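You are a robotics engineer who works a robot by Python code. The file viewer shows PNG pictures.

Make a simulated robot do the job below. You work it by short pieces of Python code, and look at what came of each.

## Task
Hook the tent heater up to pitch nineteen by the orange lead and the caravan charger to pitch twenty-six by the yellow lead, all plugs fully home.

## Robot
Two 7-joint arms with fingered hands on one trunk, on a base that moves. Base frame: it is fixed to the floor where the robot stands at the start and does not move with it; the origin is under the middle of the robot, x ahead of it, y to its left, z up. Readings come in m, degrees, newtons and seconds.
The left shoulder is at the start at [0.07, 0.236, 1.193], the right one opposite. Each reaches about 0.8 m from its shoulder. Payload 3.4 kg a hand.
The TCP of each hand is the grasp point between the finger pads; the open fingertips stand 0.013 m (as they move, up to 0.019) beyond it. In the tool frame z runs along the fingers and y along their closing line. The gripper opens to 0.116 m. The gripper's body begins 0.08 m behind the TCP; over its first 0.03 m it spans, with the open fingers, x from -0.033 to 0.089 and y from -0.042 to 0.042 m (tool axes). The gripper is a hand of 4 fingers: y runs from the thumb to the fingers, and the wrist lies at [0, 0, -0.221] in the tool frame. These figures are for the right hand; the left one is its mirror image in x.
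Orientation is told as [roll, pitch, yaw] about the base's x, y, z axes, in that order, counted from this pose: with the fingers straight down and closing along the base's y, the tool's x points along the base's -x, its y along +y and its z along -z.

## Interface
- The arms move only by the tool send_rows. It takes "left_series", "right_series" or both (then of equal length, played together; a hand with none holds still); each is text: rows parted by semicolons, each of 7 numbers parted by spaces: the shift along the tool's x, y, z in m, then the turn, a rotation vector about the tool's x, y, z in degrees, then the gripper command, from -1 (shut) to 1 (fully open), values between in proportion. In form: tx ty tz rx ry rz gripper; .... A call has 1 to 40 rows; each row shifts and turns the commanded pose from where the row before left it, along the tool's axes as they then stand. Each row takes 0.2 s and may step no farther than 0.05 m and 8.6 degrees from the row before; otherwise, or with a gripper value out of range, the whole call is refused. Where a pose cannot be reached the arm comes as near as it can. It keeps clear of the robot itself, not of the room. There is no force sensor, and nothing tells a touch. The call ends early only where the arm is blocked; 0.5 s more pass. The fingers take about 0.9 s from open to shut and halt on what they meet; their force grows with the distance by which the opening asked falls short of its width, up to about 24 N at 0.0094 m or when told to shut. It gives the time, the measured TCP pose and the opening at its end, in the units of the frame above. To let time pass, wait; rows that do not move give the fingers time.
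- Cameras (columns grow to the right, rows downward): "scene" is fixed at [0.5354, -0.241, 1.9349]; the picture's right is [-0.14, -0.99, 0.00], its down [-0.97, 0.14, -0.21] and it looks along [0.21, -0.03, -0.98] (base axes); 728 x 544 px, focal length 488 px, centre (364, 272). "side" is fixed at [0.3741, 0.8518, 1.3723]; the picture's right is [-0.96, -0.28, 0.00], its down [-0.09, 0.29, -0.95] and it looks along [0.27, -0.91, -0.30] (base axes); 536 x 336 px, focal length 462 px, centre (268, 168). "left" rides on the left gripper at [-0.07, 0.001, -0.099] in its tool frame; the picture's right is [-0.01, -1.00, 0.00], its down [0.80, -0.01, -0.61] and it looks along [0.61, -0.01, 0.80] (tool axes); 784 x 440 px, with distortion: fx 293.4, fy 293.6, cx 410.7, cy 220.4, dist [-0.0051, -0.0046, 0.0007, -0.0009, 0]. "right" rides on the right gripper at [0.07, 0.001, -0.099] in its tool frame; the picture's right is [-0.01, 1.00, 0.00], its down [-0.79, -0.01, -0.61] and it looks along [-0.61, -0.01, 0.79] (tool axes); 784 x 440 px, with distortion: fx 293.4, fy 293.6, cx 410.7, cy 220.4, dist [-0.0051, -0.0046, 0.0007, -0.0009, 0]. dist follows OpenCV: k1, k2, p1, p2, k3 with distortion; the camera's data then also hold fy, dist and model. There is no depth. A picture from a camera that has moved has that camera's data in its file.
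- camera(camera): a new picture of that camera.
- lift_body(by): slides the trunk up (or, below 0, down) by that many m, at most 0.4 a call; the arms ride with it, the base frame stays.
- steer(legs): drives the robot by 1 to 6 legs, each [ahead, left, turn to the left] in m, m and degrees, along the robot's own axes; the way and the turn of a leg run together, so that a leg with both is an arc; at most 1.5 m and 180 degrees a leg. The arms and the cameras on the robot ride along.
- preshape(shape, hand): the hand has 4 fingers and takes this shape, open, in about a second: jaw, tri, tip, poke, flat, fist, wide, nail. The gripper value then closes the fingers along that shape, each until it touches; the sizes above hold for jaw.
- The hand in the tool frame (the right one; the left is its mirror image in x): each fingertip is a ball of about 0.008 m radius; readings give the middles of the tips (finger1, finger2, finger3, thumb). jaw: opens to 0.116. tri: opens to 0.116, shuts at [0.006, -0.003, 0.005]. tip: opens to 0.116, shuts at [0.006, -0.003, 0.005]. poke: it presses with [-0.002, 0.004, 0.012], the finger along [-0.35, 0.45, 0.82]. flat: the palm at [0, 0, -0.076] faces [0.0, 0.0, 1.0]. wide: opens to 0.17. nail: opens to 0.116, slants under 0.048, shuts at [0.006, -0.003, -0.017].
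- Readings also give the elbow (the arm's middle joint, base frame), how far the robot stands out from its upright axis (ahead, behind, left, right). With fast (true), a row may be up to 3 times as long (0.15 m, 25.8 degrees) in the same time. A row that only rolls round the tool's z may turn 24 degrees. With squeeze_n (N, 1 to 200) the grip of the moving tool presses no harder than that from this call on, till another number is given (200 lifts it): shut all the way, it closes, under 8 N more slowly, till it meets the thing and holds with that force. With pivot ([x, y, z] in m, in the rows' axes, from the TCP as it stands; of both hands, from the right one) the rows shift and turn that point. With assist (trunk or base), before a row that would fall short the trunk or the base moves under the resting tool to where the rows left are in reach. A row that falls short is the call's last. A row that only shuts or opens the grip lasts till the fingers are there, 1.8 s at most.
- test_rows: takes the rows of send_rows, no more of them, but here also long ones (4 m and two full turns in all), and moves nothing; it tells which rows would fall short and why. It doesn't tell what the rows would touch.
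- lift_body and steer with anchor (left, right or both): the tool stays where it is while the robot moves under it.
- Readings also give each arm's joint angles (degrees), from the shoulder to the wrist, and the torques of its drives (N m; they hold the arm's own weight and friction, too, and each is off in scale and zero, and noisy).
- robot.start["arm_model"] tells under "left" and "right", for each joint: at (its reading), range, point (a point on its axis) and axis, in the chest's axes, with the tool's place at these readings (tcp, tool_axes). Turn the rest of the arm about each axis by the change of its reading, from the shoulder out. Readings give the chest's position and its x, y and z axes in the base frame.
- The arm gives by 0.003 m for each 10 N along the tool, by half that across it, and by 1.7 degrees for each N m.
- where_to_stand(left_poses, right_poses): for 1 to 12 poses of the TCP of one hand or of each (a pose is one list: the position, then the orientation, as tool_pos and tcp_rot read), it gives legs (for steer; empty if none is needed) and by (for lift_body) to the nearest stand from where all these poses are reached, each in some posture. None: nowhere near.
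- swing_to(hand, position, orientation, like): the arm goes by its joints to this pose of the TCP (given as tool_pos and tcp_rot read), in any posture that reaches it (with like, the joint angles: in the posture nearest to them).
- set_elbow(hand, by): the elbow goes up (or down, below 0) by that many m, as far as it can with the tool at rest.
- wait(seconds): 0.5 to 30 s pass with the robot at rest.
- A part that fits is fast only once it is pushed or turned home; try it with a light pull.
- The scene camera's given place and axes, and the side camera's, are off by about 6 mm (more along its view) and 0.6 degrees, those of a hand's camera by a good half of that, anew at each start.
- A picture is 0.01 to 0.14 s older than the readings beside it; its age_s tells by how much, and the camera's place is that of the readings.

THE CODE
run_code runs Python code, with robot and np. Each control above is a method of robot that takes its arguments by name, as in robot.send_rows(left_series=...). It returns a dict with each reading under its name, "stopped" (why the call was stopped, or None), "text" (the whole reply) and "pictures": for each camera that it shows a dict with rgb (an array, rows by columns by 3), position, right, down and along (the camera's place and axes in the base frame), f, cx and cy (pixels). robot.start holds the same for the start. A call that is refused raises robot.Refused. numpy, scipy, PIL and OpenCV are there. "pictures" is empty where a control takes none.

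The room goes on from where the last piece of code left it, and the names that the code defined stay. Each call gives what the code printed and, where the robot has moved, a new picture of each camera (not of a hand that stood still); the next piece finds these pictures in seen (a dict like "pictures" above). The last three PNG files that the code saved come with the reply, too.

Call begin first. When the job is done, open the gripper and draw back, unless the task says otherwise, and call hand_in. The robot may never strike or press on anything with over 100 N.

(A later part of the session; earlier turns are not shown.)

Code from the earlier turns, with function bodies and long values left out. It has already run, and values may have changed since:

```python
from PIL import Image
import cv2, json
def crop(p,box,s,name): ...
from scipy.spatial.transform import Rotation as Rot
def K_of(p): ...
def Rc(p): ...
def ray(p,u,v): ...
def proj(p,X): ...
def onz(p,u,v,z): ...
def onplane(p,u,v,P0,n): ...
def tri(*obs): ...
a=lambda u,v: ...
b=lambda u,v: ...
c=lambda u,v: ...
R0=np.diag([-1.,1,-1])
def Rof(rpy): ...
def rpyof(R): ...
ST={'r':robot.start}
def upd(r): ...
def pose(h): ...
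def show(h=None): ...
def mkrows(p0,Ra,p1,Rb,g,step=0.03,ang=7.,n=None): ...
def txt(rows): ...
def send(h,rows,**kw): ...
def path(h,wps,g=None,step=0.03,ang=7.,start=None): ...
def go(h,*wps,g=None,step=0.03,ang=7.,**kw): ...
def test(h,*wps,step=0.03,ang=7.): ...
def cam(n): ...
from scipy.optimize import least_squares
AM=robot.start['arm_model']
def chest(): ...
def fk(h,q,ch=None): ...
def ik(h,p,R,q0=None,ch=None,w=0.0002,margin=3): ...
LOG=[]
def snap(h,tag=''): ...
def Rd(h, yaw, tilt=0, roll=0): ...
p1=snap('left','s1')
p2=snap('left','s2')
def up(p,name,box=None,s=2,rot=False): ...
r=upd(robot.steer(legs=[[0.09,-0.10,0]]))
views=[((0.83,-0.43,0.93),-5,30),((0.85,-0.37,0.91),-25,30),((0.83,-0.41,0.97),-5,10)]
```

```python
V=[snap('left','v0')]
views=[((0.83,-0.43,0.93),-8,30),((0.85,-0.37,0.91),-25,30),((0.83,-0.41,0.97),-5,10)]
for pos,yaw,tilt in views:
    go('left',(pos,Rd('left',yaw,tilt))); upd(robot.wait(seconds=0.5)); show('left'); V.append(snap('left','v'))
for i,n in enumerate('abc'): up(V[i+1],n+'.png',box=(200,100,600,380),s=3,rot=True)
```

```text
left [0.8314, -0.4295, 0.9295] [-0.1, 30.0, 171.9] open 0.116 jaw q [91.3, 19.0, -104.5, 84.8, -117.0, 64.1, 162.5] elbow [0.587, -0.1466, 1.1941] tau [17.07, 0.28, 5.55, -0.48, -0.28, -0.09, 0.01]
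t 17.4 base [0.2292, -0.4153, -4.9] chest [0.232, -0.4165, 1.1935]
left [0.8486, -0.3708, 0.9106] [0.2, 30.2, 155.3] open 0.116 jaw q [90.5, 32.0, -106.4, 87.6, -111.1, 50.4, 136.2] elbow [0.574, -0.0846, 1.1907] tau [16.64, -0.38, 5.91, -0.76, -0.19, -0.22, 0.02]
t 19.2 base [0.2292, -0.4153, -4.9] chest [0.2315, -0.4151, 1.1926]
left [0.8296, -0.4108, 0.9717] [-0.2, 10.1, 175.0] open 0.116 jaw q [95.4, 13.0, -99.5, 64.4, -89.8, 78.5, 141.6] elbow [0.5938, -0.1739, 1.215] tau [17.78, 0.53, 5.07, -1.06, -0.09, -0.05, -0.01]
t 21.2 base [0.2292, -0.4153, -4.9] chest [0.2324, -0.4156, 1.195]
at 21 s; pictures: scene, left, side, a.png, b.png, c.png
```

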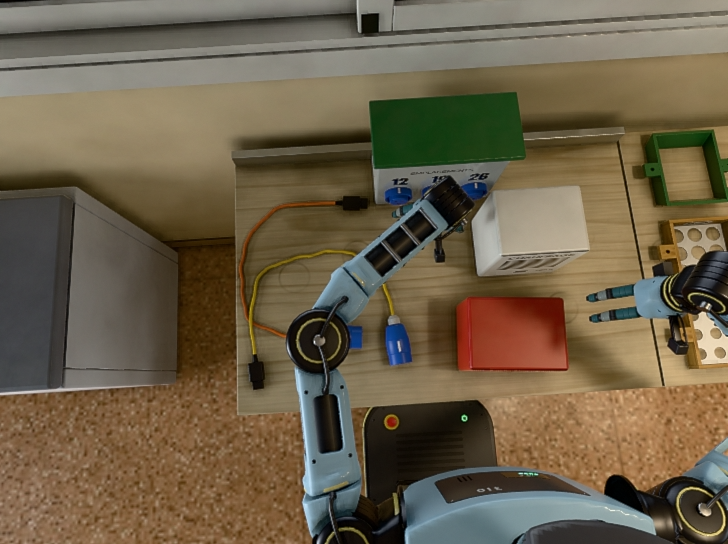

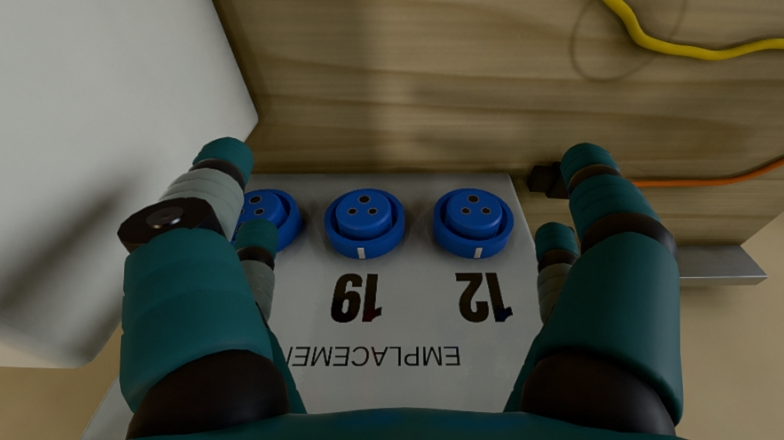

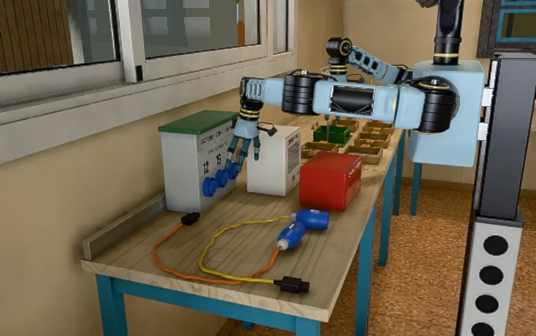

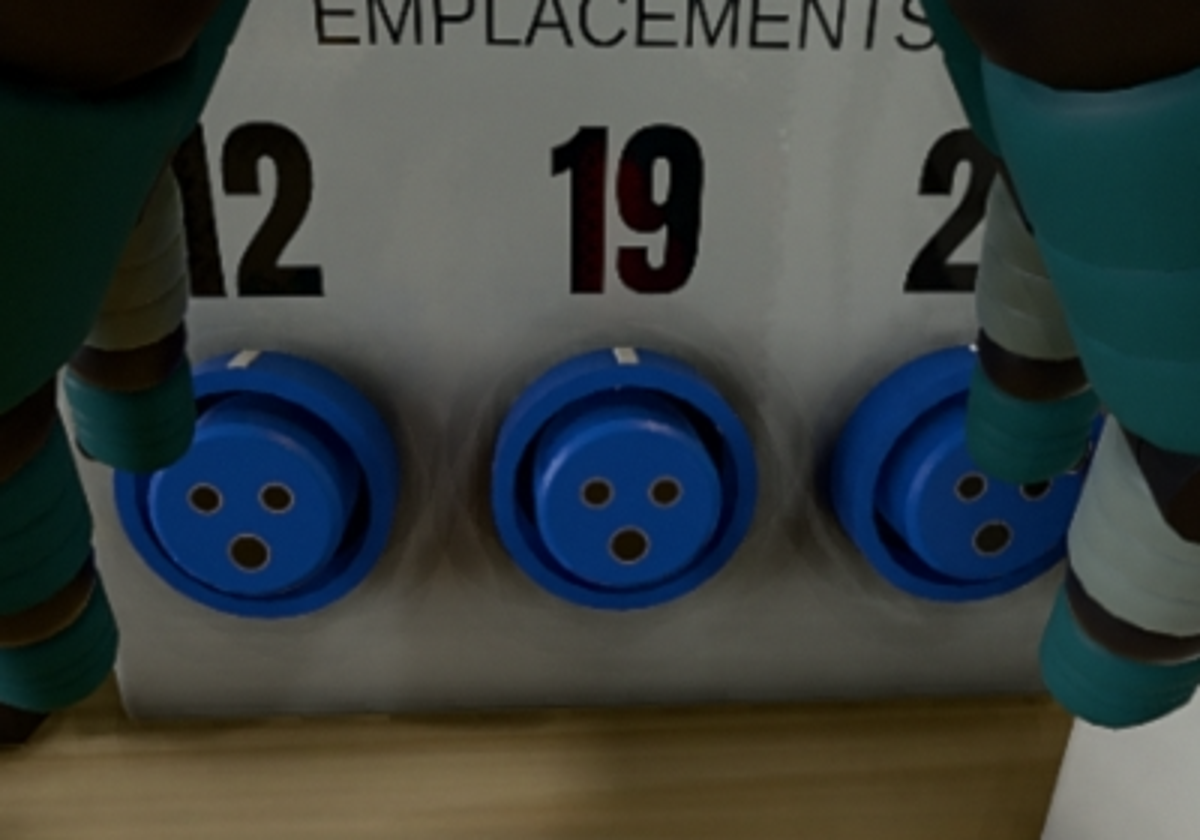

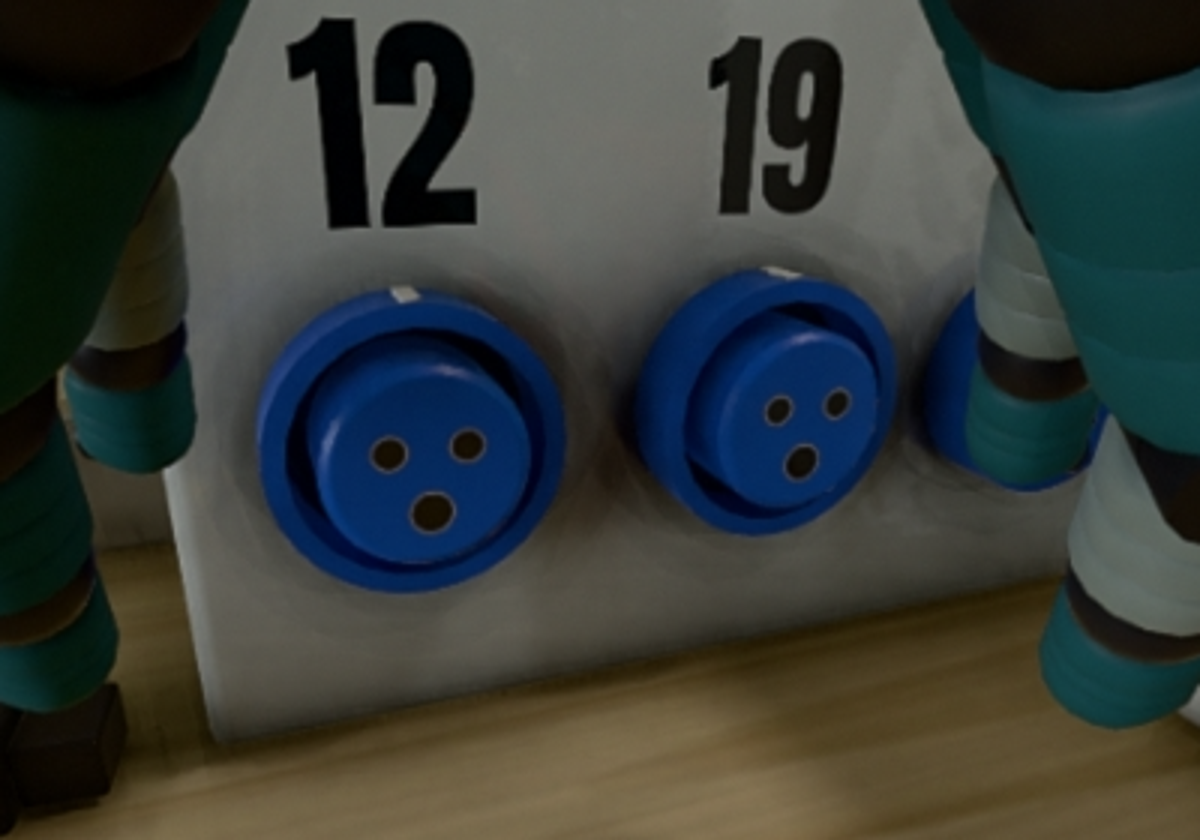

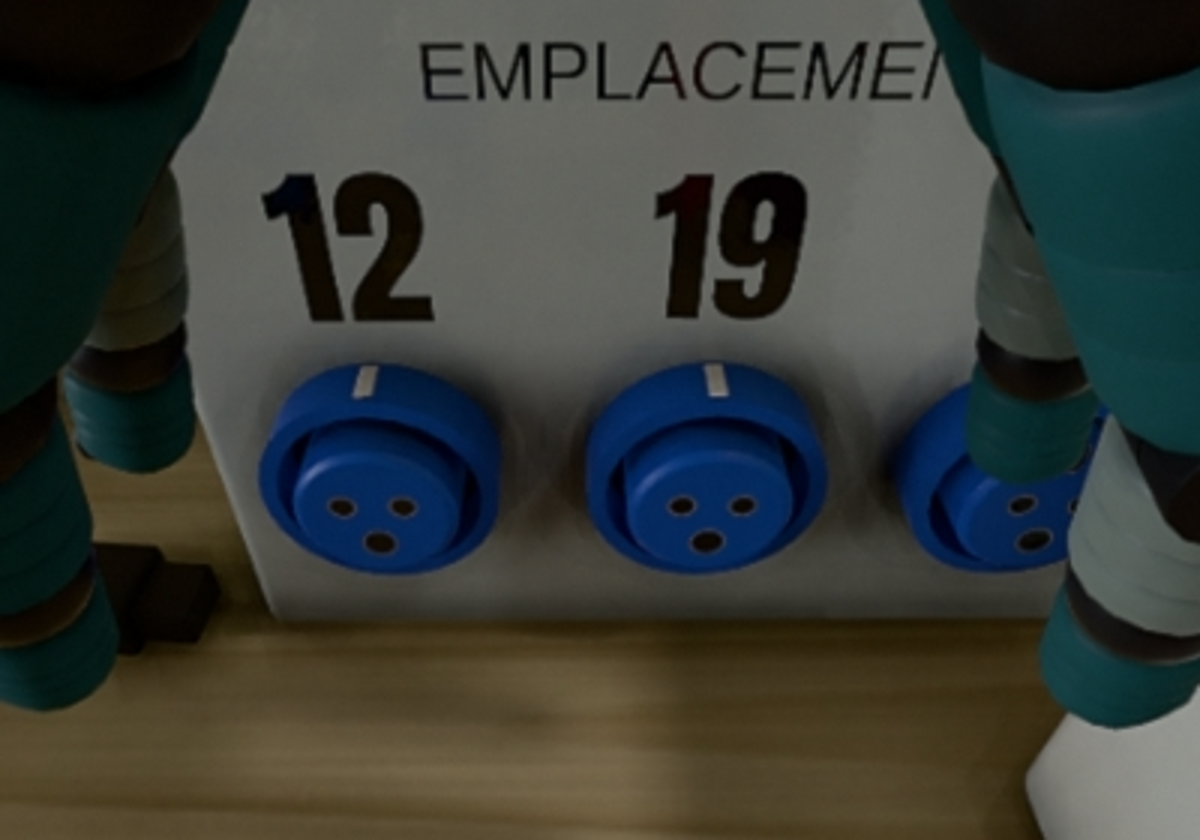

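```python
TZ=0.82
def box(cx,cy,yaw,dx,dy,z0,z1): return dict(c=np.array([cx,cy,(z0+z1)/2]),R=Rot.from_euler('z',yaw,degrees=True).as_matrix(),h=np.array([dx/2,dy/2,(z1-z0)/2]))
BOX=dict(heater=box(0.785,-0.629,-4.6,0.135,0.175,TZ,1.015),charger=box(0.5767,-0.562,-8.5,0.144,0.196,TZ,0.943),
 pillar=box(0.975,-0.461,-4.2,0.11,0.268,TZ,1.07),roof=box(0.975,-0.462,-4.2,0.145,0.288,1.064,1.08),
 socks=box(0.91,-0.455,-4.2,0.026,0.24,0.86,0.925),table=box(0.752,-0.45,-4.4,0.59,3.0,0.78,TZ),wall=box(1.20,-0.5,-4.4,0.2,4,0,2.5))
def sd(b,X):
    d=np.abs((X-b['c'])@b['R'])-b['h']; return np.linalg.norm(np.maximum(d,0),axis=1)+np.minimum(d.max(axis=1),0)
def hand_spheres(h,opening=0.116):
    s=-1 if h=='left' else 1; o=opening/2+0.008; sp=[]
    for x in (-0.019,0.019):
        for y in (-1,1):
            sp+=[(x,y*o,0.005,0.009,'tip'),(x,y*(o+0.003),-0.02,0.012,'fing'),(x,y*max(o*0.9,0.04),-0.045,0.014,'fing'),(x,y*max(0.035,o*0.6),-0.07,0.014,'fing')]
            for z in (-0.095,-0.125): sp.append((x*0.8,y*0.025,z,0.02,'palm'))
    sp+=[(0,0,-0.16,0.04,'flange'),(0,0,-0.221,0.062,'wrist'),(s*0.075,0,-0.105,0.026,'cam')]
    return sp
def clear(h,p,R,opening=0.116,skip=(),elbow=None,top=3):
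    if np.ndim(R)==1: R=Rof(R)
    sp=hand_spheres(h,opening); X=np.array([s[:3] for s in sp])@R.T+p; rad=[s[3] for s in sp]; nm=[s[4] for s in sp]
    if elbow is not None:
        w=p+R@np.array([0,0,-0.221]); X=np.vstack([X]+[w+(elbow-w)*t for t in (0.25,0.5,0.75,1)]); rad+=[0.045,0.045,0.05,0.075]; nm+=['fore']*3+['elbow']
    out=[]
    for k,b_ in BOX.items():
        if k in skip: continue
        d=sd(b_,X)-rad; i=d.argmin(); out.append((round(float(d[i]),3),k,nm[i]))
    return sorted(out)[:top]
def chk(h,pos,R,opening=0.116,skip=(),q0=None,ch=None):
    q,e,ea,pts=ik(h,np.array(pos,float),R,q0=q0,ch=ch); print(np.round(pos,3),q.round(0),round(e,4),round(ea,1),'el',pts[3].round(2),clear(h,np.array(pos,float),R,opening,skip,pts[3])); return q
views=[((0.80,-0.40,0.99),-20,0,0),((0.81,-0.40,0.96),-15,20,25),((0.80,-0.41,0.92),-20,45,0),((0.83,-0.33,0.92),-50,25,0),((0.81,-0.38,0.96),-25,20,-22),((0.78,-0.42,0.95),8,15,0)]
for pos,yaw,tilt,roll in views: chk('left',pos,Rd('left',yaw,tilt,roll))
_=test('left',*[(pos,Rd('left',yaw,tilt,roll)) for pos,yaw,tilt,roll in views])
```

```text
[ 0.8  -0.4   0.99] [ 96.  13. -96.  61. -83.  88. 123.] 0.0 0.0 el [ 0.59 -0.18  1.22] [(0.058, 'heater', 'fing'), (0.064, 'roof', 'fing'), (0.075, 'pillar', 'fing')]
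[ 0.81 -0.4   0.96] [ 100.    7. -112.   77. -106.   83.  148.] 0.0 0.0 el [ 0.59 -0.2   1.23] [(0.055, 'heater', 'fing'), (0.074, 'socks', 'tip'), (0.075, 'pillar', 'tip')]
[ 0.8  -0.41  0.92] [  82.   34. -102.  106. -147.   58.  168.] 0.0 0.0 el [ 0.57 -0.07  1.16] [(0.054, 'heater', 'fing'), (0.057, 'socks', 'tip'), (0.065, 'charger', 'fing')]
[ 0.83 -0.33  0.92] [ 87.  41. -98.  86. -92.  54.  90.] 0.0 0.0 el [ 0.56 -0.05  1.18] [(0.025, 'socks', 'tip'), (0.033, 'pillar', 'tip'), (0.077, 'roof', 'palm')]
[ 0.81 -0.38  0.96] [ 85.  38. -90.  84. -83.  59. 117.] 0.0 0.0 el [ 0.56 -0.06  1.17] [(0.044, 'socks', 'tip'), (0.066, 'pillar', 'tip'), (0.078, 'roof', 'palm')]
[ 0.78 -0.42  0.95] [  87.   17.  -92.   82. -107.   84.  169.] 0.0 0.0 el [ 0.59 -0.15  1.18] [(0.036, 'heater', 'fing'), (0.074, 'charger', 'cam'), (0.081, 'socks', 'tip')]
31 rows: every row is in reach
left fingertips at the last pose, as now bent (base frame): [[0.772, -0.487, 0.94], [0.809, -0.482, 0.949], [0.791, -0.351, 0.949], [0.754, -0.356, 0.939]]
at 21 s; pictures: scene, side
```

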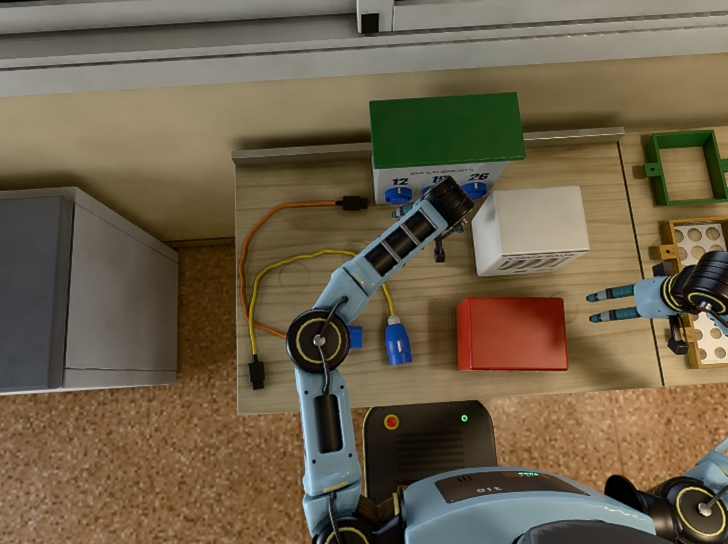

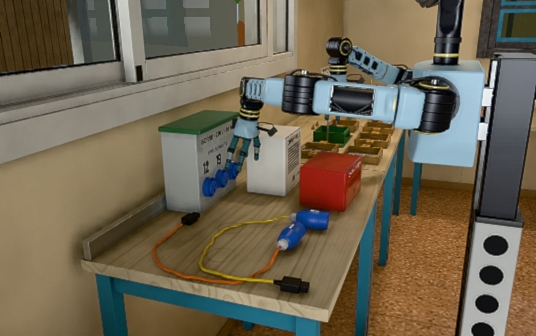

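```python
for pos,yaw,tilt,roll in views:
    go('left',(pos,Rd('left',yaw,tilt,roll))); upd(robot.wait(seconds=0.7)); V.append(snap('left','v'))
    print(ST['r']['left_tool_pos'],ST['r']['left_tcp_rot'])
show('left')
def cc(u,v): return 600-u/3-0.5,380-v/3-0.5
H0=[]
for pa,pb,pc in [((205,498),(389,455),(342,508)),((276,497),(467,445),(403,507)),((248,552),(432,513),(380,542)),((597,492),(778,411),(682,506)),((665,492),(837,404),(742,505)),((629,544),(800,462),(707,541))]:
    X,e=tri((V[1],*cc(*pa)),(V[2],*cc(*pb)),(V[3],*cc(*pc))); print(X,e); H0.append(X)
H0=np.array(H0); H0=np.vstack([H0,H0[3:]+(H0[3:]-H0[:3]).mean(0)])
def mont(ims,name,cols=3):
    w=max(i.width for i in ims);hh=max(i.height for i in ims);rows=(len(ims)+cols-1)//cols
    M=Image.new('RGB',(w*cols,hh*rows))
    for k,i in enumerate(ims): M.paste(i,((k%cols)*w,(k//cols)*hh))
    M.save(name)
from PIL import ImageDraw
ims=[]
for p in V+[p1,p2]:
    uv=proj(p,H0); im=Image.fromarray(p['rgb']); d=ImageDraw.Draw(im)
    for u,v in uv: d.point((round(u),round(v)),fill=(255,255,0))
    cu,cv_=uv.mean(0); ims.append(im.crop((int(cu-170),int(cv_-80),int(cu+170),int(cv_+80))).resize((510,240)))
mont(ims,'a.png')
```

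```text
[0.8008, -0.3994, 0.9907] [0.0, 0.0, 159.8]
[0.8102, -0.4003, 0.9591] [-26.0, 18.1, 156.4]
[0.7988, -0.4086, 0.9206] [-0.5, 44.8, 159.7]
[0.831, -0.3297, 0.9198] [0.2, 25.1, 130.1]
[0.8097, -0.3798, 0.9602] [23.0, 18.7, 162.8]
[0.7798, -0.4212, 0.9485] [0.1, 15.0, -172.2]
left [0.7798, -0.4212, 0.9485] [0.1, 15.0, -172.2] open 0.116 jaw q [101.1, 15.1, -110.2, 83.1, -92.2, 71.6, 171.6] elbow [0.5892, -0.1611, 1.2357] tau [16.11, 0.65, 5.29, -1.92, -0.14, -0.04, 0.01]
t 35.1 base [0.2292, -0.4153, -4.9] chest [0.2329, -0.4144, 1.1957]
[ 0.9078 -0.3589  0.899 ] [0.0005 0.0002 0.0003]
[ 0.9068 -0.3744  0.8991] [0.0006 0.0003 0.0003]
[ 0.9078 -0.3666  0.8853] [0.0008 0.0004 0.0005]
[ 0.9011 -0.4456  0.899 ] [0.0006 0.0004 0.0006]
[ 0.8998 -0.461   0.899 ] [0.0008 0.0006 0.0009]
[ 0.901  -0.4534  0.8855] [0.0006 0.0004 0.0006]
at 35 s; pictures: scene, left, side, a.png
```

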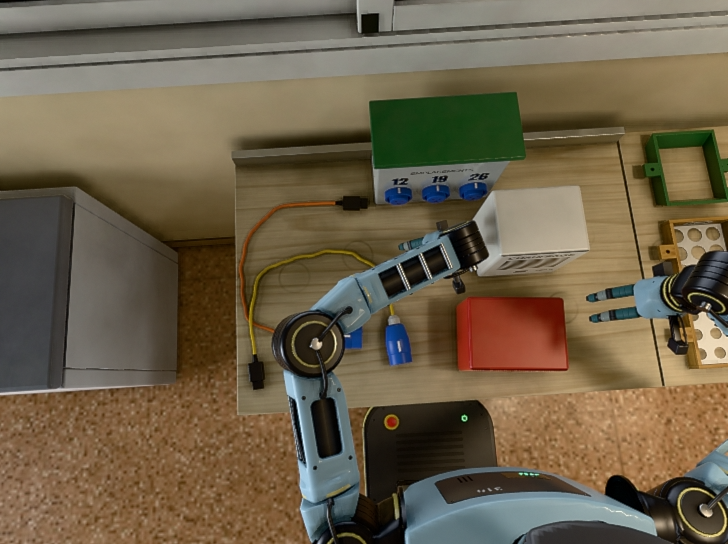

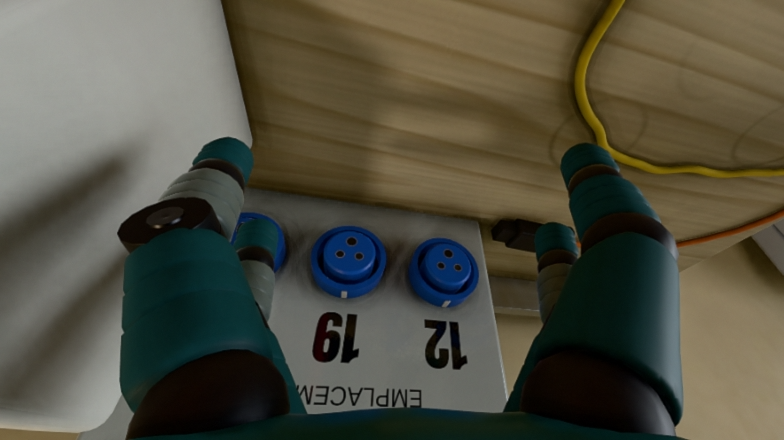

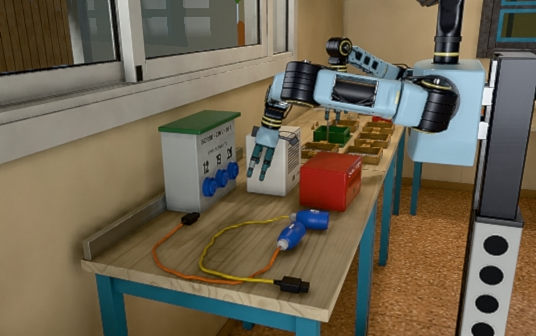

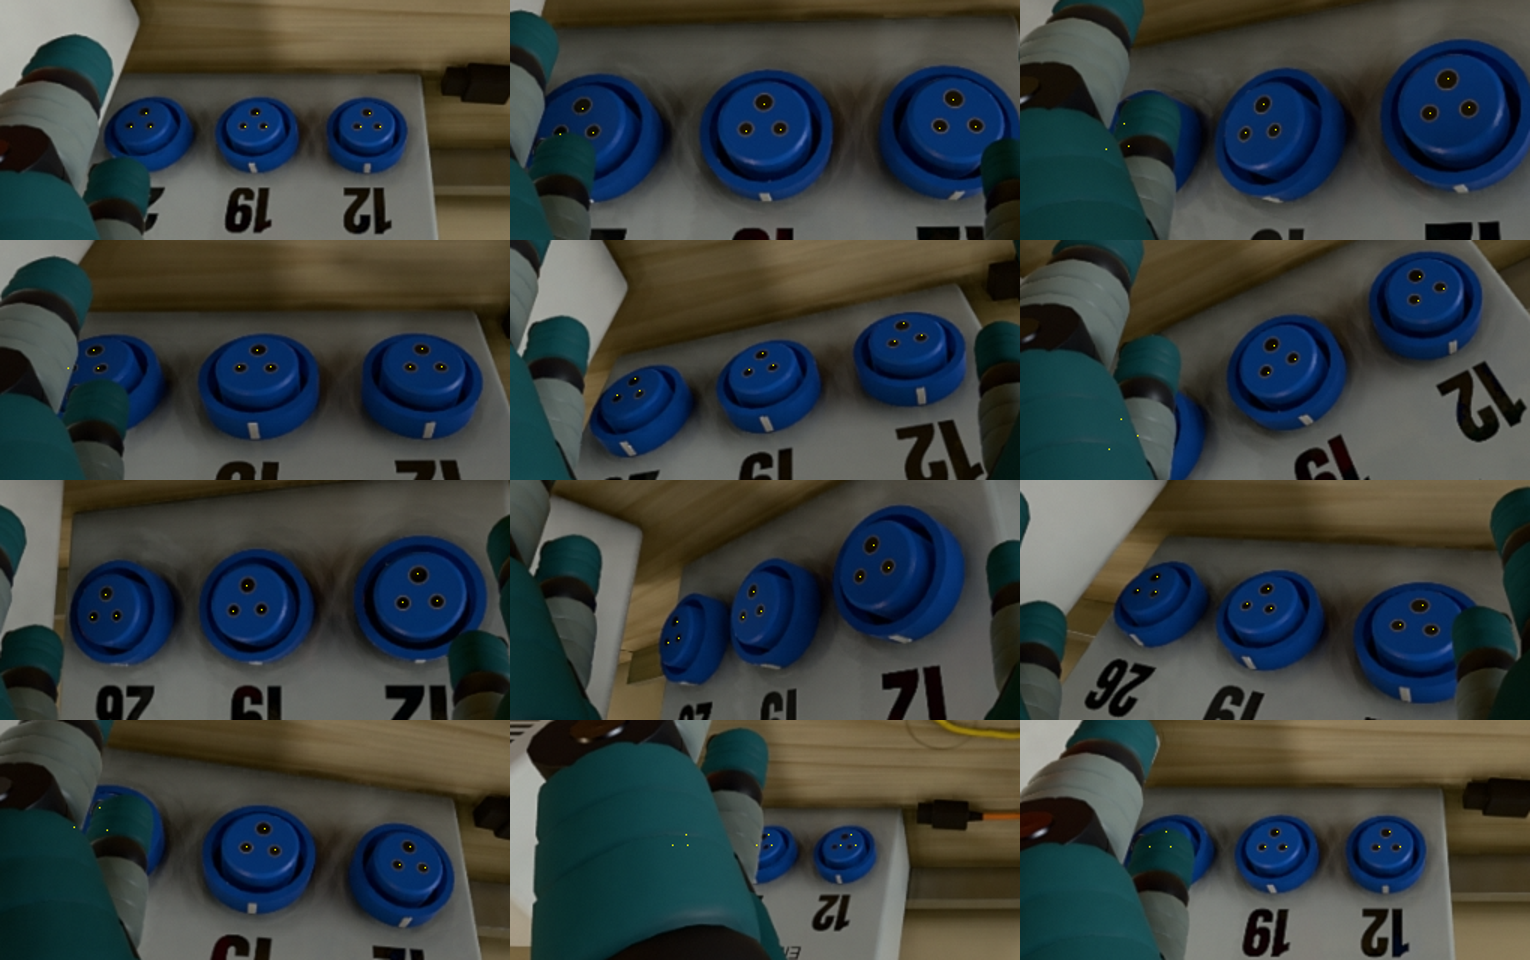

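```python
from scipy import ndimage as ndi
def hole(p,X,r=0.0035):
    u,v=proj(p,X); dist=np.linalg.norm(X-p['position']); rad=293*r/dist*1.5+2
    im=p['rgb'].astype(float); x0,y0=int(u-rad-2),int(v-rad-2); W=int(2*rad+6)
    if x0<0 or y0<0: return None
    sub=im[y0:y0+W,x0:x0+W]; bl=sub[...,2]-sub[...,0]
    ref=np.percentile(bl,75)
    if ref<40 or np.median(sub[...,2]-sub[...,1])<20: return None
    m=bl<0.5*ref; lab,n=ndi.label(m)
    l=lab[int(round(v-y0)),int(round(u-x0))]
    if l==0:
        if n==0: return None
        cs=np.array(ndi.center_of_mass(m,lab,range(1,n+1))); l=1+np.argmin(np.hypot(cs[:,1]+x0-u,cs[:,0]+y0-v))
    mm=lab==l
    if mm[0].any() or mm[-1].any() or mm[:,0].any() or mm[:,-1].any(): return None
    w=ndi.binary_dilation(mm)*np.clip((0.85*ref-bl)/(0.7*ref),0,1)
    cy,cx=ndi.center_of_mass(w); return np.array([cx+x0,cy+y0])
VV=V+[p1,p2]
obs=[(i,j,hole(p,H0[j])) for i,p in enumerate(VV) for j in range(9)]
obs=[o for o in obs if o[2] is not None]; print(len(obs))
for p in VV[:3]:
    tp,tR=p['tool']; print(tR.T@(p['position']-tp),(tR.T@Rc(p)).round(4).ravel())
def corr(p,x,dx=None):
    q=dict(p); R=Rc(p); U,_,Vt=np.linalg.svd(R); R=U@Vt
    pos=p['position']+R@x[:3]; R2=R@Rot.from_rotvec(x[3:6]).as_matrix()
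    if dx is not None:
        tp=p['tool'][0]; Q=Rot.from_rotvec(dx[3:]).as_matrix(); pos=tp+dx[:3]+Q@(pos-tp); R2=Q@R2
    q['position']=pos; q['right'],q['down'],q['along']=R2.T; return q
def ba(VV,obs,H0):
    n=len(VV); nh=len(H0)
    def f(x):
        Hh=x[6:6+3*nh].reshape(-1,3); dx=x[6+3*nh:].reshape(n,6); cs=[corr(p,x[:6],dx[i]) for i,p in enumerate(VV)]
        pr=[proj(c_,Hh) for c_ in cs]
        res=[(pr[i][j]-uv)/0.2 for i,j,uv in obs]
        return np.r_[np.ravel(res),x[:3]/0.003,x[3:6]/np.radians(0.35),(dx[:,:3]/0.0005).ravel(),(dx[:,3:]/np.radians(0.12)).ravel()]
    s=least_squares(f,np.r_[np.zeros(6),H0.ravel(),np.zeros(6*n)],loss='soft_l1',x_scale=0.001)
    cov=np.linalg.inv(s.jac.T@s.jac); return s,np.sqrt(np.diag(cov))
s,sig=ba(VV,obs,H0)
print('cam',s.x[:3]*1000,np.degrees(s.x[3:6]),'sig',sig[:3]*1000,np.degrees(sig[3:6]))
HL=s.x[6:33].reshape(-1,3); print(HL,sig[6:9]); print('rms px',np.sqrt(np.mean(s.fun[:2*len(obs)]**2))*0.2)
dx=s.x[33:].reshape(-1,6); print(np.c_[dx[:,:3]*1000,np.degrees(dx[:,3:])].round(2))
```

```text
88
[-0.0702  0.0009 -0.0993] [-0.0109  0.7954  0.6059 -1.     -0.0081 -0.0073 -0.0009 -0.6059  0.7954]
[-0.0722  0.0005 -0.0985] [-0.0106  0.7959  0.6054 -1.     -0.009  -0.0056  0.0009 -0.6054  0.7959]
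[-0.0703 -0.0002 -0.0984] [-0.0094  0.7937  0.6083 -0.9999 -0.0077 -0.0054  0.0003 -0.6083  0.7937]
cam [ 0.226  -0.1523  4.6373] [ 0.0566  0.5854 -0.1891] sig [1.0764 0.9025 1.1598] [0.1199 0.1587 0.182 ]
[[ 0.9081 -0.3582  0.8985]
 [ 0.907  -0.3734  0.8984]
 [ 0.9076 -0.3658  0.8853]
 [ 0.9022 -0.4431  0.8983]
 [ 0.9011 -0.4582  0.8983]
 [ 0.9017 -0.4507  0.8852]
 [ 0.8961 -0.5278  0.8983]
 [ 0.895  -0.5428  0.8983]
 [ 0.8957 -0.5354  0.8851]] [0.0008 0.0009 0.0009]
rms px 0.0398697924838244
[[ 0.27 -0.08  0.1   0.02 -0.06 -0.01]
 [ 1.27  0.15  0.18  0.01 -0.03 -0.02]
 [-0.2  -0.13 -0.27  0.03  0.02 -0.02]
 [-0.47 -0.55  0.2  -0.06  0.02 -0.03]
 [-0.19  0.06 -1.01  0.05  0.07 -0.  ]
 [-0.52  0.21  0.28  0.02  0.    0.01]
 [ 0.21 -0.06 -0.46 -0.01  0.04 -0.01]
 [-0.24 -0.4   0.25 -0.05 -0.01  0.01]
 [ 0.38  0.62 -0.22  0.06 -0.01  0.04]
 [ 0.41 -0.27  0.38 -0.04 -0.06 -0.02]
 [ 0.06  0.18 -0.02  0.04 -0.01  0.07]
 [-0.38  0.27  0.02 -0.01  0.03  0.03]]
at 35 s; pictures: none, as the robot has not moved
```

```python
CAL={'left':s.x[:6].copy(),'right':np.zeros(6)}
SOCK={12:HL[:3].mean(0),19:HL[3:6].mean(0),26:HL[6:].mean(0)}; print(SOCK)
TC={'left':(np.array([-0.07,0.001,-0.099]),None),'right':(np.array([0.07,0.001,-0.099]),None)}
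off=np.array([p['tool'][1].T@(p['position']-p['tool'][0]) for p in VV]); print(off.mean(0),off.std(0))
Rm=Rot.from_matrix([p['tool'][1].T@Rc(p) for p in VV]); print(Rm.mean().as_matrix(),np.degrees((Rm*Rm.mean().inv()).as_rotvec().std(0)))
TC['left']=(off.mean(0),Rm.mean().as_matrix())
def C(p): return corr(p,CAL[p['hand']])
views=[((0.60,-0.30,0.93),-10,10),((0.62,-0.29,0.93),-95,0),((0.60,-0.29,0.93),-180,0)]
q=None
for pos,yaw,tilt in views: q=chk('left',pos,Rd('left',yaw,tilt),q0=q)
_=test('left',((0.72,-0.36,0.97),Rd('left',-10,10)),*[(pos,Rd('left',yaw,tilt)) for pos,yaw,tilt in views])
```

```text
{12: array([ 0.9075, -0.3658,  0.8941]), 19: array([ 0.9017, -0.4507,  0.8939]), 26: array([ 0.8956, -0.5353,  0.8939])}
[-0.0703  0.0005 -0.0982] [0.0008 0.0006 0.0007]
[[-0.0094  0.7949  0.6067]
 [-1.     -0.0075 -0.0058]
 [-0.0001 -0.6067  0.7949]] [0.0854 0.0742 0.0697]
[ 0.6  -0.3   0.93] [  92.   54. -103.  136. -107.   80.  169.] 0.0 0.0 el [0.52 0.   1.2 ] [(0.084, 'charger', 'fing'), (0.093, 'table', 'tip'), (0.194, 'heater', 'fing')]
[ 0.62 -0.29  0.93] [  93.   52. -102.  124.  -94.   81.   73.] 0.0 0.0 el [ 0.53 -0.    1.2 ] [(0.096, 'table', 'tip'), (0.142, 'charger', 'fing'), (0.209, 'socks', 'fing')]
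[ 0.6  -0.29  0.93] [  94.   53. -103.  129.  -94.   81.   -9.] 0.0 0.0 el [0.52 0.   1.2 ] [(0.092, 'charger', 'fing'), (0.096, 'table', 'tip'), (0.194, 'heater', 'fing')]
34 rows: every row is in reach
left fingertips at the last pose, as now bent (base frame): [[0.618, -0.224, 0.926], [0.58, -0.224, 0.926], [0.581, -0.356, 0.926], [0.619, -0.356, 0.926]]
at 35 s; pictures: scene, side
```

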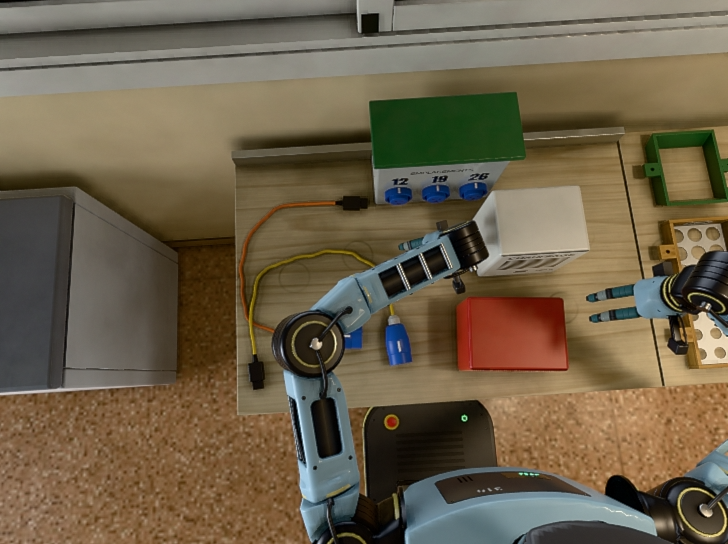

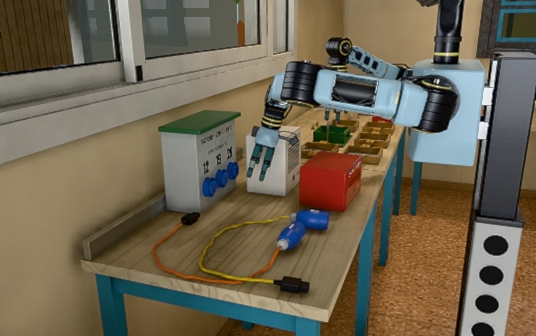

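```python
W=[]
go('left',((0.72,-0.36,0.97),Rd('left',-10,10)))
views=[((0.55,-0.315,0.91),-15,0),((0.61,-0.31,0.91),-95,0),((0.60,-0.31,0.91),-180,0)]
for pos,yaw,tilt in views:
    go('left',(pos,Rd('left',yaw,tilt))); upd(robot.wait(seconds=0.5)); W.append(snap('left','w')); show('left')
for i,n in enumerate('abc'): up(W[i],n+'.png',s=2)
```

```text
left [0.5483, -0.3174, 0.9125] [0.1, -0.2, 165.2] open 0.116 jaw q [106.1, 44.4, -118.0, 136.1, -93.8, 70.2, 169.7] elbow [0.5409, -0.0293, 1.2388] tau [10.69, -0.86, 4.67, -0.31, 0.0, 0.01, 0.01]
t 38.8 base [0.2292, -0.4153, -4.9] chest [0.233, -0.4146, 1.1925]
left [0.6102, -0.308, 0.9093] [-0.1, -0.2, 84.9] open 0.116 jaw q [105.4, 44.3, -118.3, 124.4, -90.9, 69.6, 77.4] elbow [0.5417, -0.0301, 1.2385] tau [12.12, -0.4, 4.81, -0.51, -0.03, 0.03, 0.04]
t 42.3 base [0.2292, -0.4153, -4.9] chest [0.2324, -0.4136, 1.1946]
left [0.601, -0.3097, 0.9113] [-0.1, 0.4, 0.4] open 0.116 jaw q [107.0, 44.3, -118.5, 126.3, -89.5, 69.6, -6.0] elbow [0.5413, -0.0293, 1.2382] tau [11.91, -0.39, 5.01, -0.54, -0.02, -0.01, 0.03]
t 45.8 base [0.2292, -0.4153, -4.9] chest [0.2316, -0.4139, 1.1905]
at 46 s; pictures: scene, left, side, a.png, b.png, c.png
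```

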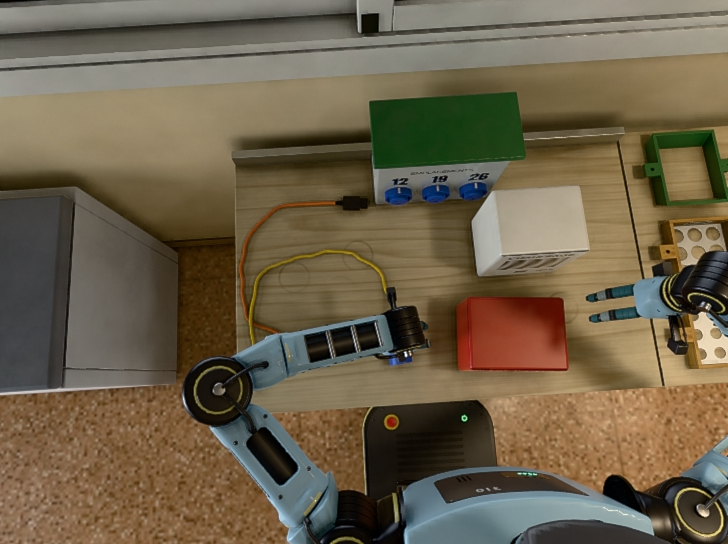

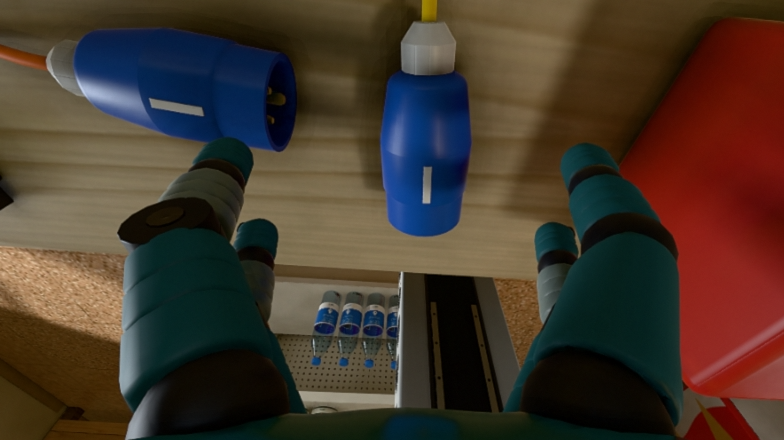

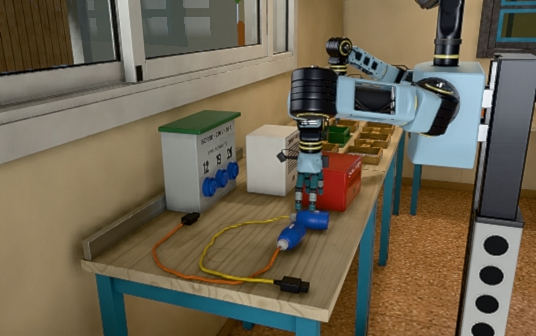

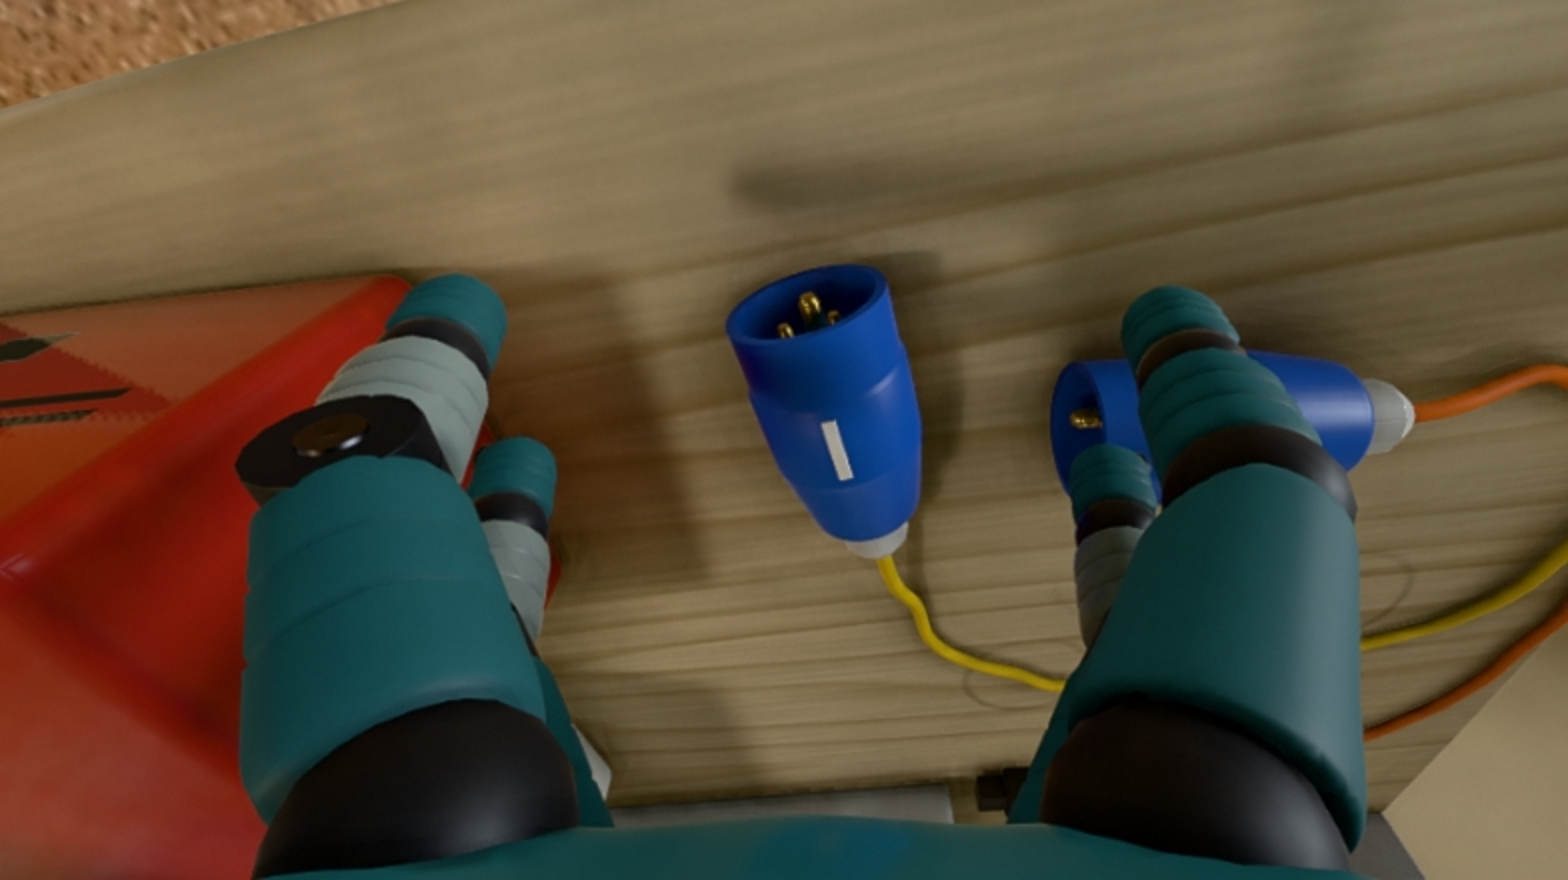

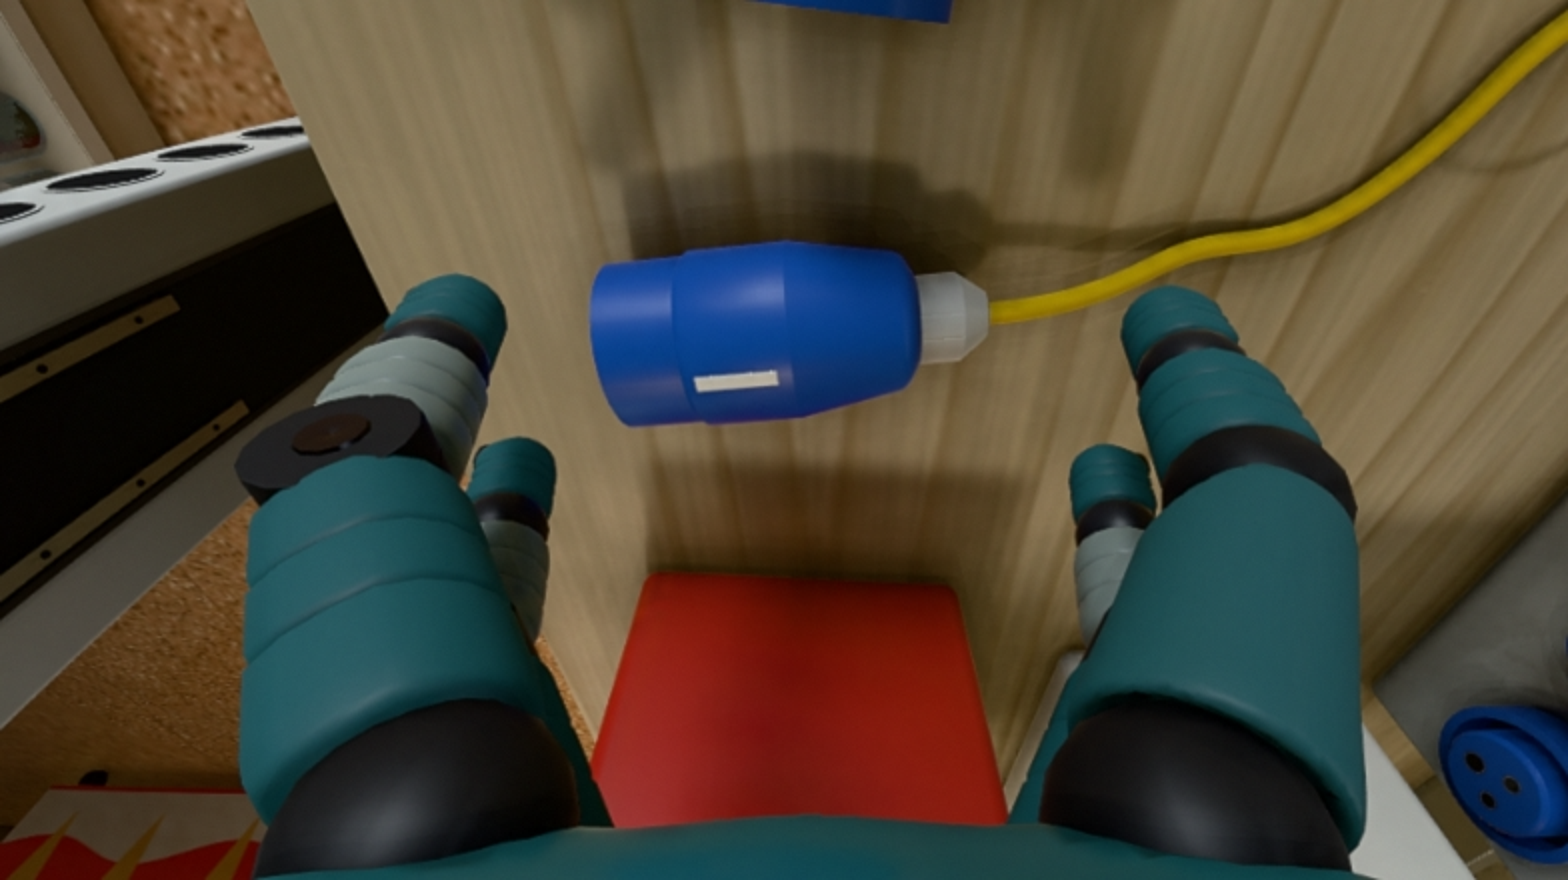

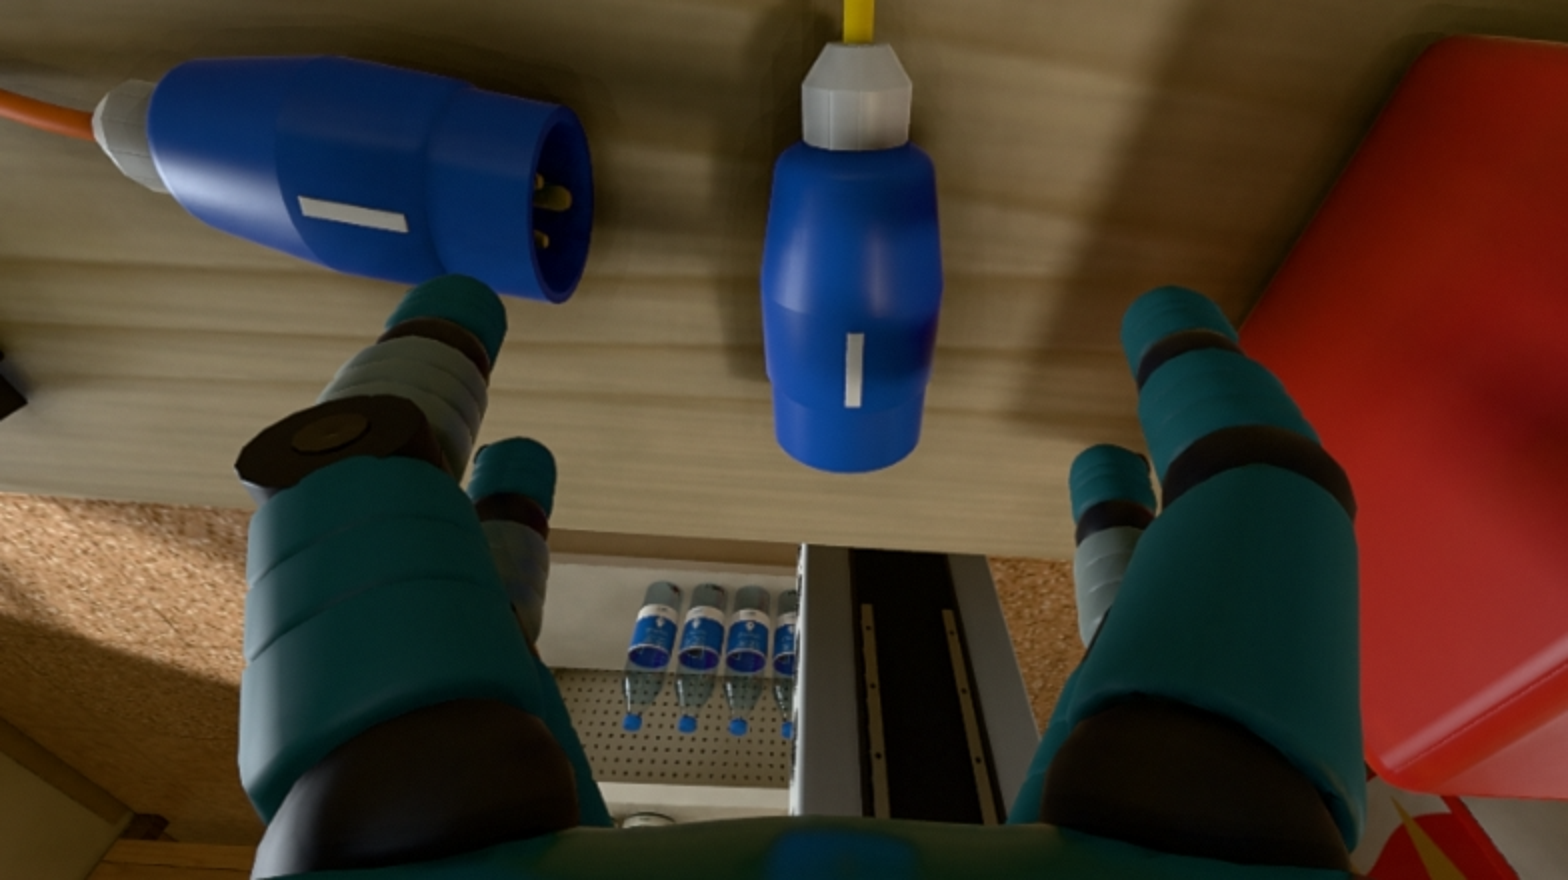

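```python
def rays(p,uv):
    xy=cv2.undistortPoints(np.array(uv,float).reshape(-1,1,2),K_of(p),np.array(p.get('dist',np.zeros(5)),float))[:,0]
    r=np.c_[xy,np.ones(len(xy))]@Rc(p).T; return r/np.linalg.norm(r,axis=1)[:,None]
def polysdf(Pn,poly):
    d=np.full(Pn.shape[:-1],1e9); ins=np.zeros(Pn.shape[:-1],bool)
    for i in range(len(poly)):
        A=poly[i];B=poly[(i+1)%len(poly)];e=B-A;w=Pn-A
        t=np.clip((w@e)/(e@e+1e-15),0,1); d=np.minimum(d,np.linalg.norm(w-t[...,None]*e,axis=-1))
        cnd=((A[1]>Pn[...,1])!=(B[1]>Pn[...,1]))&(Pn[...,0]<(B[0]-A[0])*(Pn[...,1]-A[1])/(B[1]-A[1]+1e-15)+A[0]); ins^=cnd
    return np.where(ins,-d,d)
def axis_of(hd,el): 
    hd,el=np.radians(hd),np.radians(el); return np.array([np.cos(hd)*np.cos(el),np.sin(hd)*np.cos(el),np.sin(el)])
def silres(o,rs,nose,ax,prof):
    poly=np.array([(s_,r_) for s_,r_ in prof]+[(s_,-r_) for s_,r_ in prof[::-1]])
    cen=nose-ax*0.045; t0=(rs@(cen-o))[:,None]; ts=t0+np.linspace(-0.06,0.06,41)[None]
    for it in range(3):
        X=o+rs[:,None,:]*ts[...,None]-nose; sv=-(X@ax); rr=np.sqrt(np.maximum((X**2).sum(-1)-sv**2,0))
        d=polysdf(np.stack([sv,rr],-1),poly); k=d.argmin(1); tb=ts[np.arange(len(k)),k][:,None]
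        ts=tb+np.linspace(-1,1,11)[None]*(0.003/5**it)
    return d.min(1)
def bluecont(p,seed,excl=None,every=10):
    im=p['rgb'].astype(np.float32); R_,G_,B_=im[...,0],im[...,1],im[...,2]
    bl=B_-np.maximum(R_,G_); U=4
    bu=cv2.resize(bl,None,fx=U,fy=U,interpolation=cv2.INTER_CUBIC)
    m=bu>8; lab,n=ndi.label(m); mm=ndi.binary_fill_holes(lab==lab[int(seed[1]*U),int(seed[0]*U)])
    cs,_=cv2.findContours(mm.astype(np.uint8),cv2.RETR_EXTERNAL,cv2.CHAIN_APPROX_NONE); c_=max(cs,key=len)[:,0,:].astype(float)
    c_=(c_+0.5)/U-0.5; cs_=ndi.gaussian_filter1d(c_,5,axis=0,mode='wrap'); tg=np.roll(cs_,-3,0)-np.roll(cs_,3,0); nr=np.c_[-tg[:,1],tg[:,0]]; nr/=np.linalg.norm(nr,axis=1)[:,None]+1e-9
    out=[]; ts=np.linspace(-4,4,33)
    for pt,n_ in zip(cs_[::every],nr[::every]):
        xy=pt+ts[:,None]*n_; col=np.stack([ndi.map_coordinates(im[...,k],[xy[:,1],xy[:,0]],order=1) for k in range(3)],1)
        b_=col[:,2]-col[:,:2].max(1)
        if b_[0]<b_[-1]: col=col[::-1]; xy=xy[::-1]
        ci,co=col[2:6].mean(0),col[-6:-2].mean(0); dd=co-ci
        if np.linalg.norm(dd)<15: continue
        f_=(col-ci)@dd/(dd@dd); k=np.where((f_[:-1]<0.5)&(f_[1:]>=0.5))[0]
        if len(k)==0: continue
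        k=k[np.argmin(abs(k-16))]; w_=(0.5-f_[k])/(f_[k+1]-f_[k]); out.append(np.r_[xy[k]*(1-w_)+xy[k+1]*w_,co])
    return np.array(out)
cw=[C(p) for p in W]
cons=[bluecont(W[0],(430,200)),bluecont(W[1],(380,150)),bluecont(W[2],(410,130))]
def wood(c_): return c_[(c_[:,2]>c_[:,4]*1.15)][:,:2]
cons=[wood(c_) for c_ in cons]; print([len(c_) for c_ in cons])
RS=[rays(p,c_) for p,c_ in zip(cw,cons)]
def mkprof(y): return [(0,y[0]),(y[1],y[0]),(y[1]+0.001,y[2]),(y[3],y[4]),(y[5],y[6]),(y[5]+0.003,y[6]-0.004)]
def f(x): return np.concatenate([silres(p['position'],r_,x[:3]/1000,axis_of(x[3],x[4]),mkprof(x[5:]/1000)) for p,r_ in zip(cw,RS)])*1000
s2=least_squares(f,[545,-321,846,180,0,23,24,24.5,54,26,88,19],loss='soft_l1',f_scale=0.3,diff_step=None,x_scale=1.0)
print(s2.x,np.sqrt(np.mean(s2.fun**2)))
for nm,ob in dict(markfront=((829,421),(695,384),(853,407)),markback=((846,479),(777,378),(855,334))).items():
    print(nm,tri(*[(p,u/2-0.25,v/2-0.25) for p,(u,v) in zip(cw,ob)]))
print('gland end',tri((cw[1],988/2,313/2),(cw[2],858/2,44/2)))
print('chg bottom corners',tri((cw[0],395/2,277/2),(cw[1],650/2,573/2)),tri((cw[1],953/2,585/2),(cw[2],1445/2,36/2)))
```

```text
[135, 163, 165]
[ 553.06   -321.232   844.5496  181.1847    0.6282   24.5564   22.4916   25.6829   52.759    26.1144   83.9286   20.1498] 0.6194714710513998
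markfront (array([ 0.5793, -0.3207,  0.8701]), array([0.001 , 0.0005, 0.0007]))
markback (array([ 0.6017, -0.3203,  0.8702]), array([0.0007, 0.0007, 0.0005]))
gland end (array([ 0.6626, -0.3187,  0.8454]), array([0.0006, 0.0006]))
chg bottom corners (array([ 0.5225, -0.4532,  0.8202]), array([0.0001, 0.0001])) (array([ 0.6686, -0.481 ,  0.8152]), array([0.0005, 0.0005]))
at 46 s; pictures: none, as the robot has not moved
```

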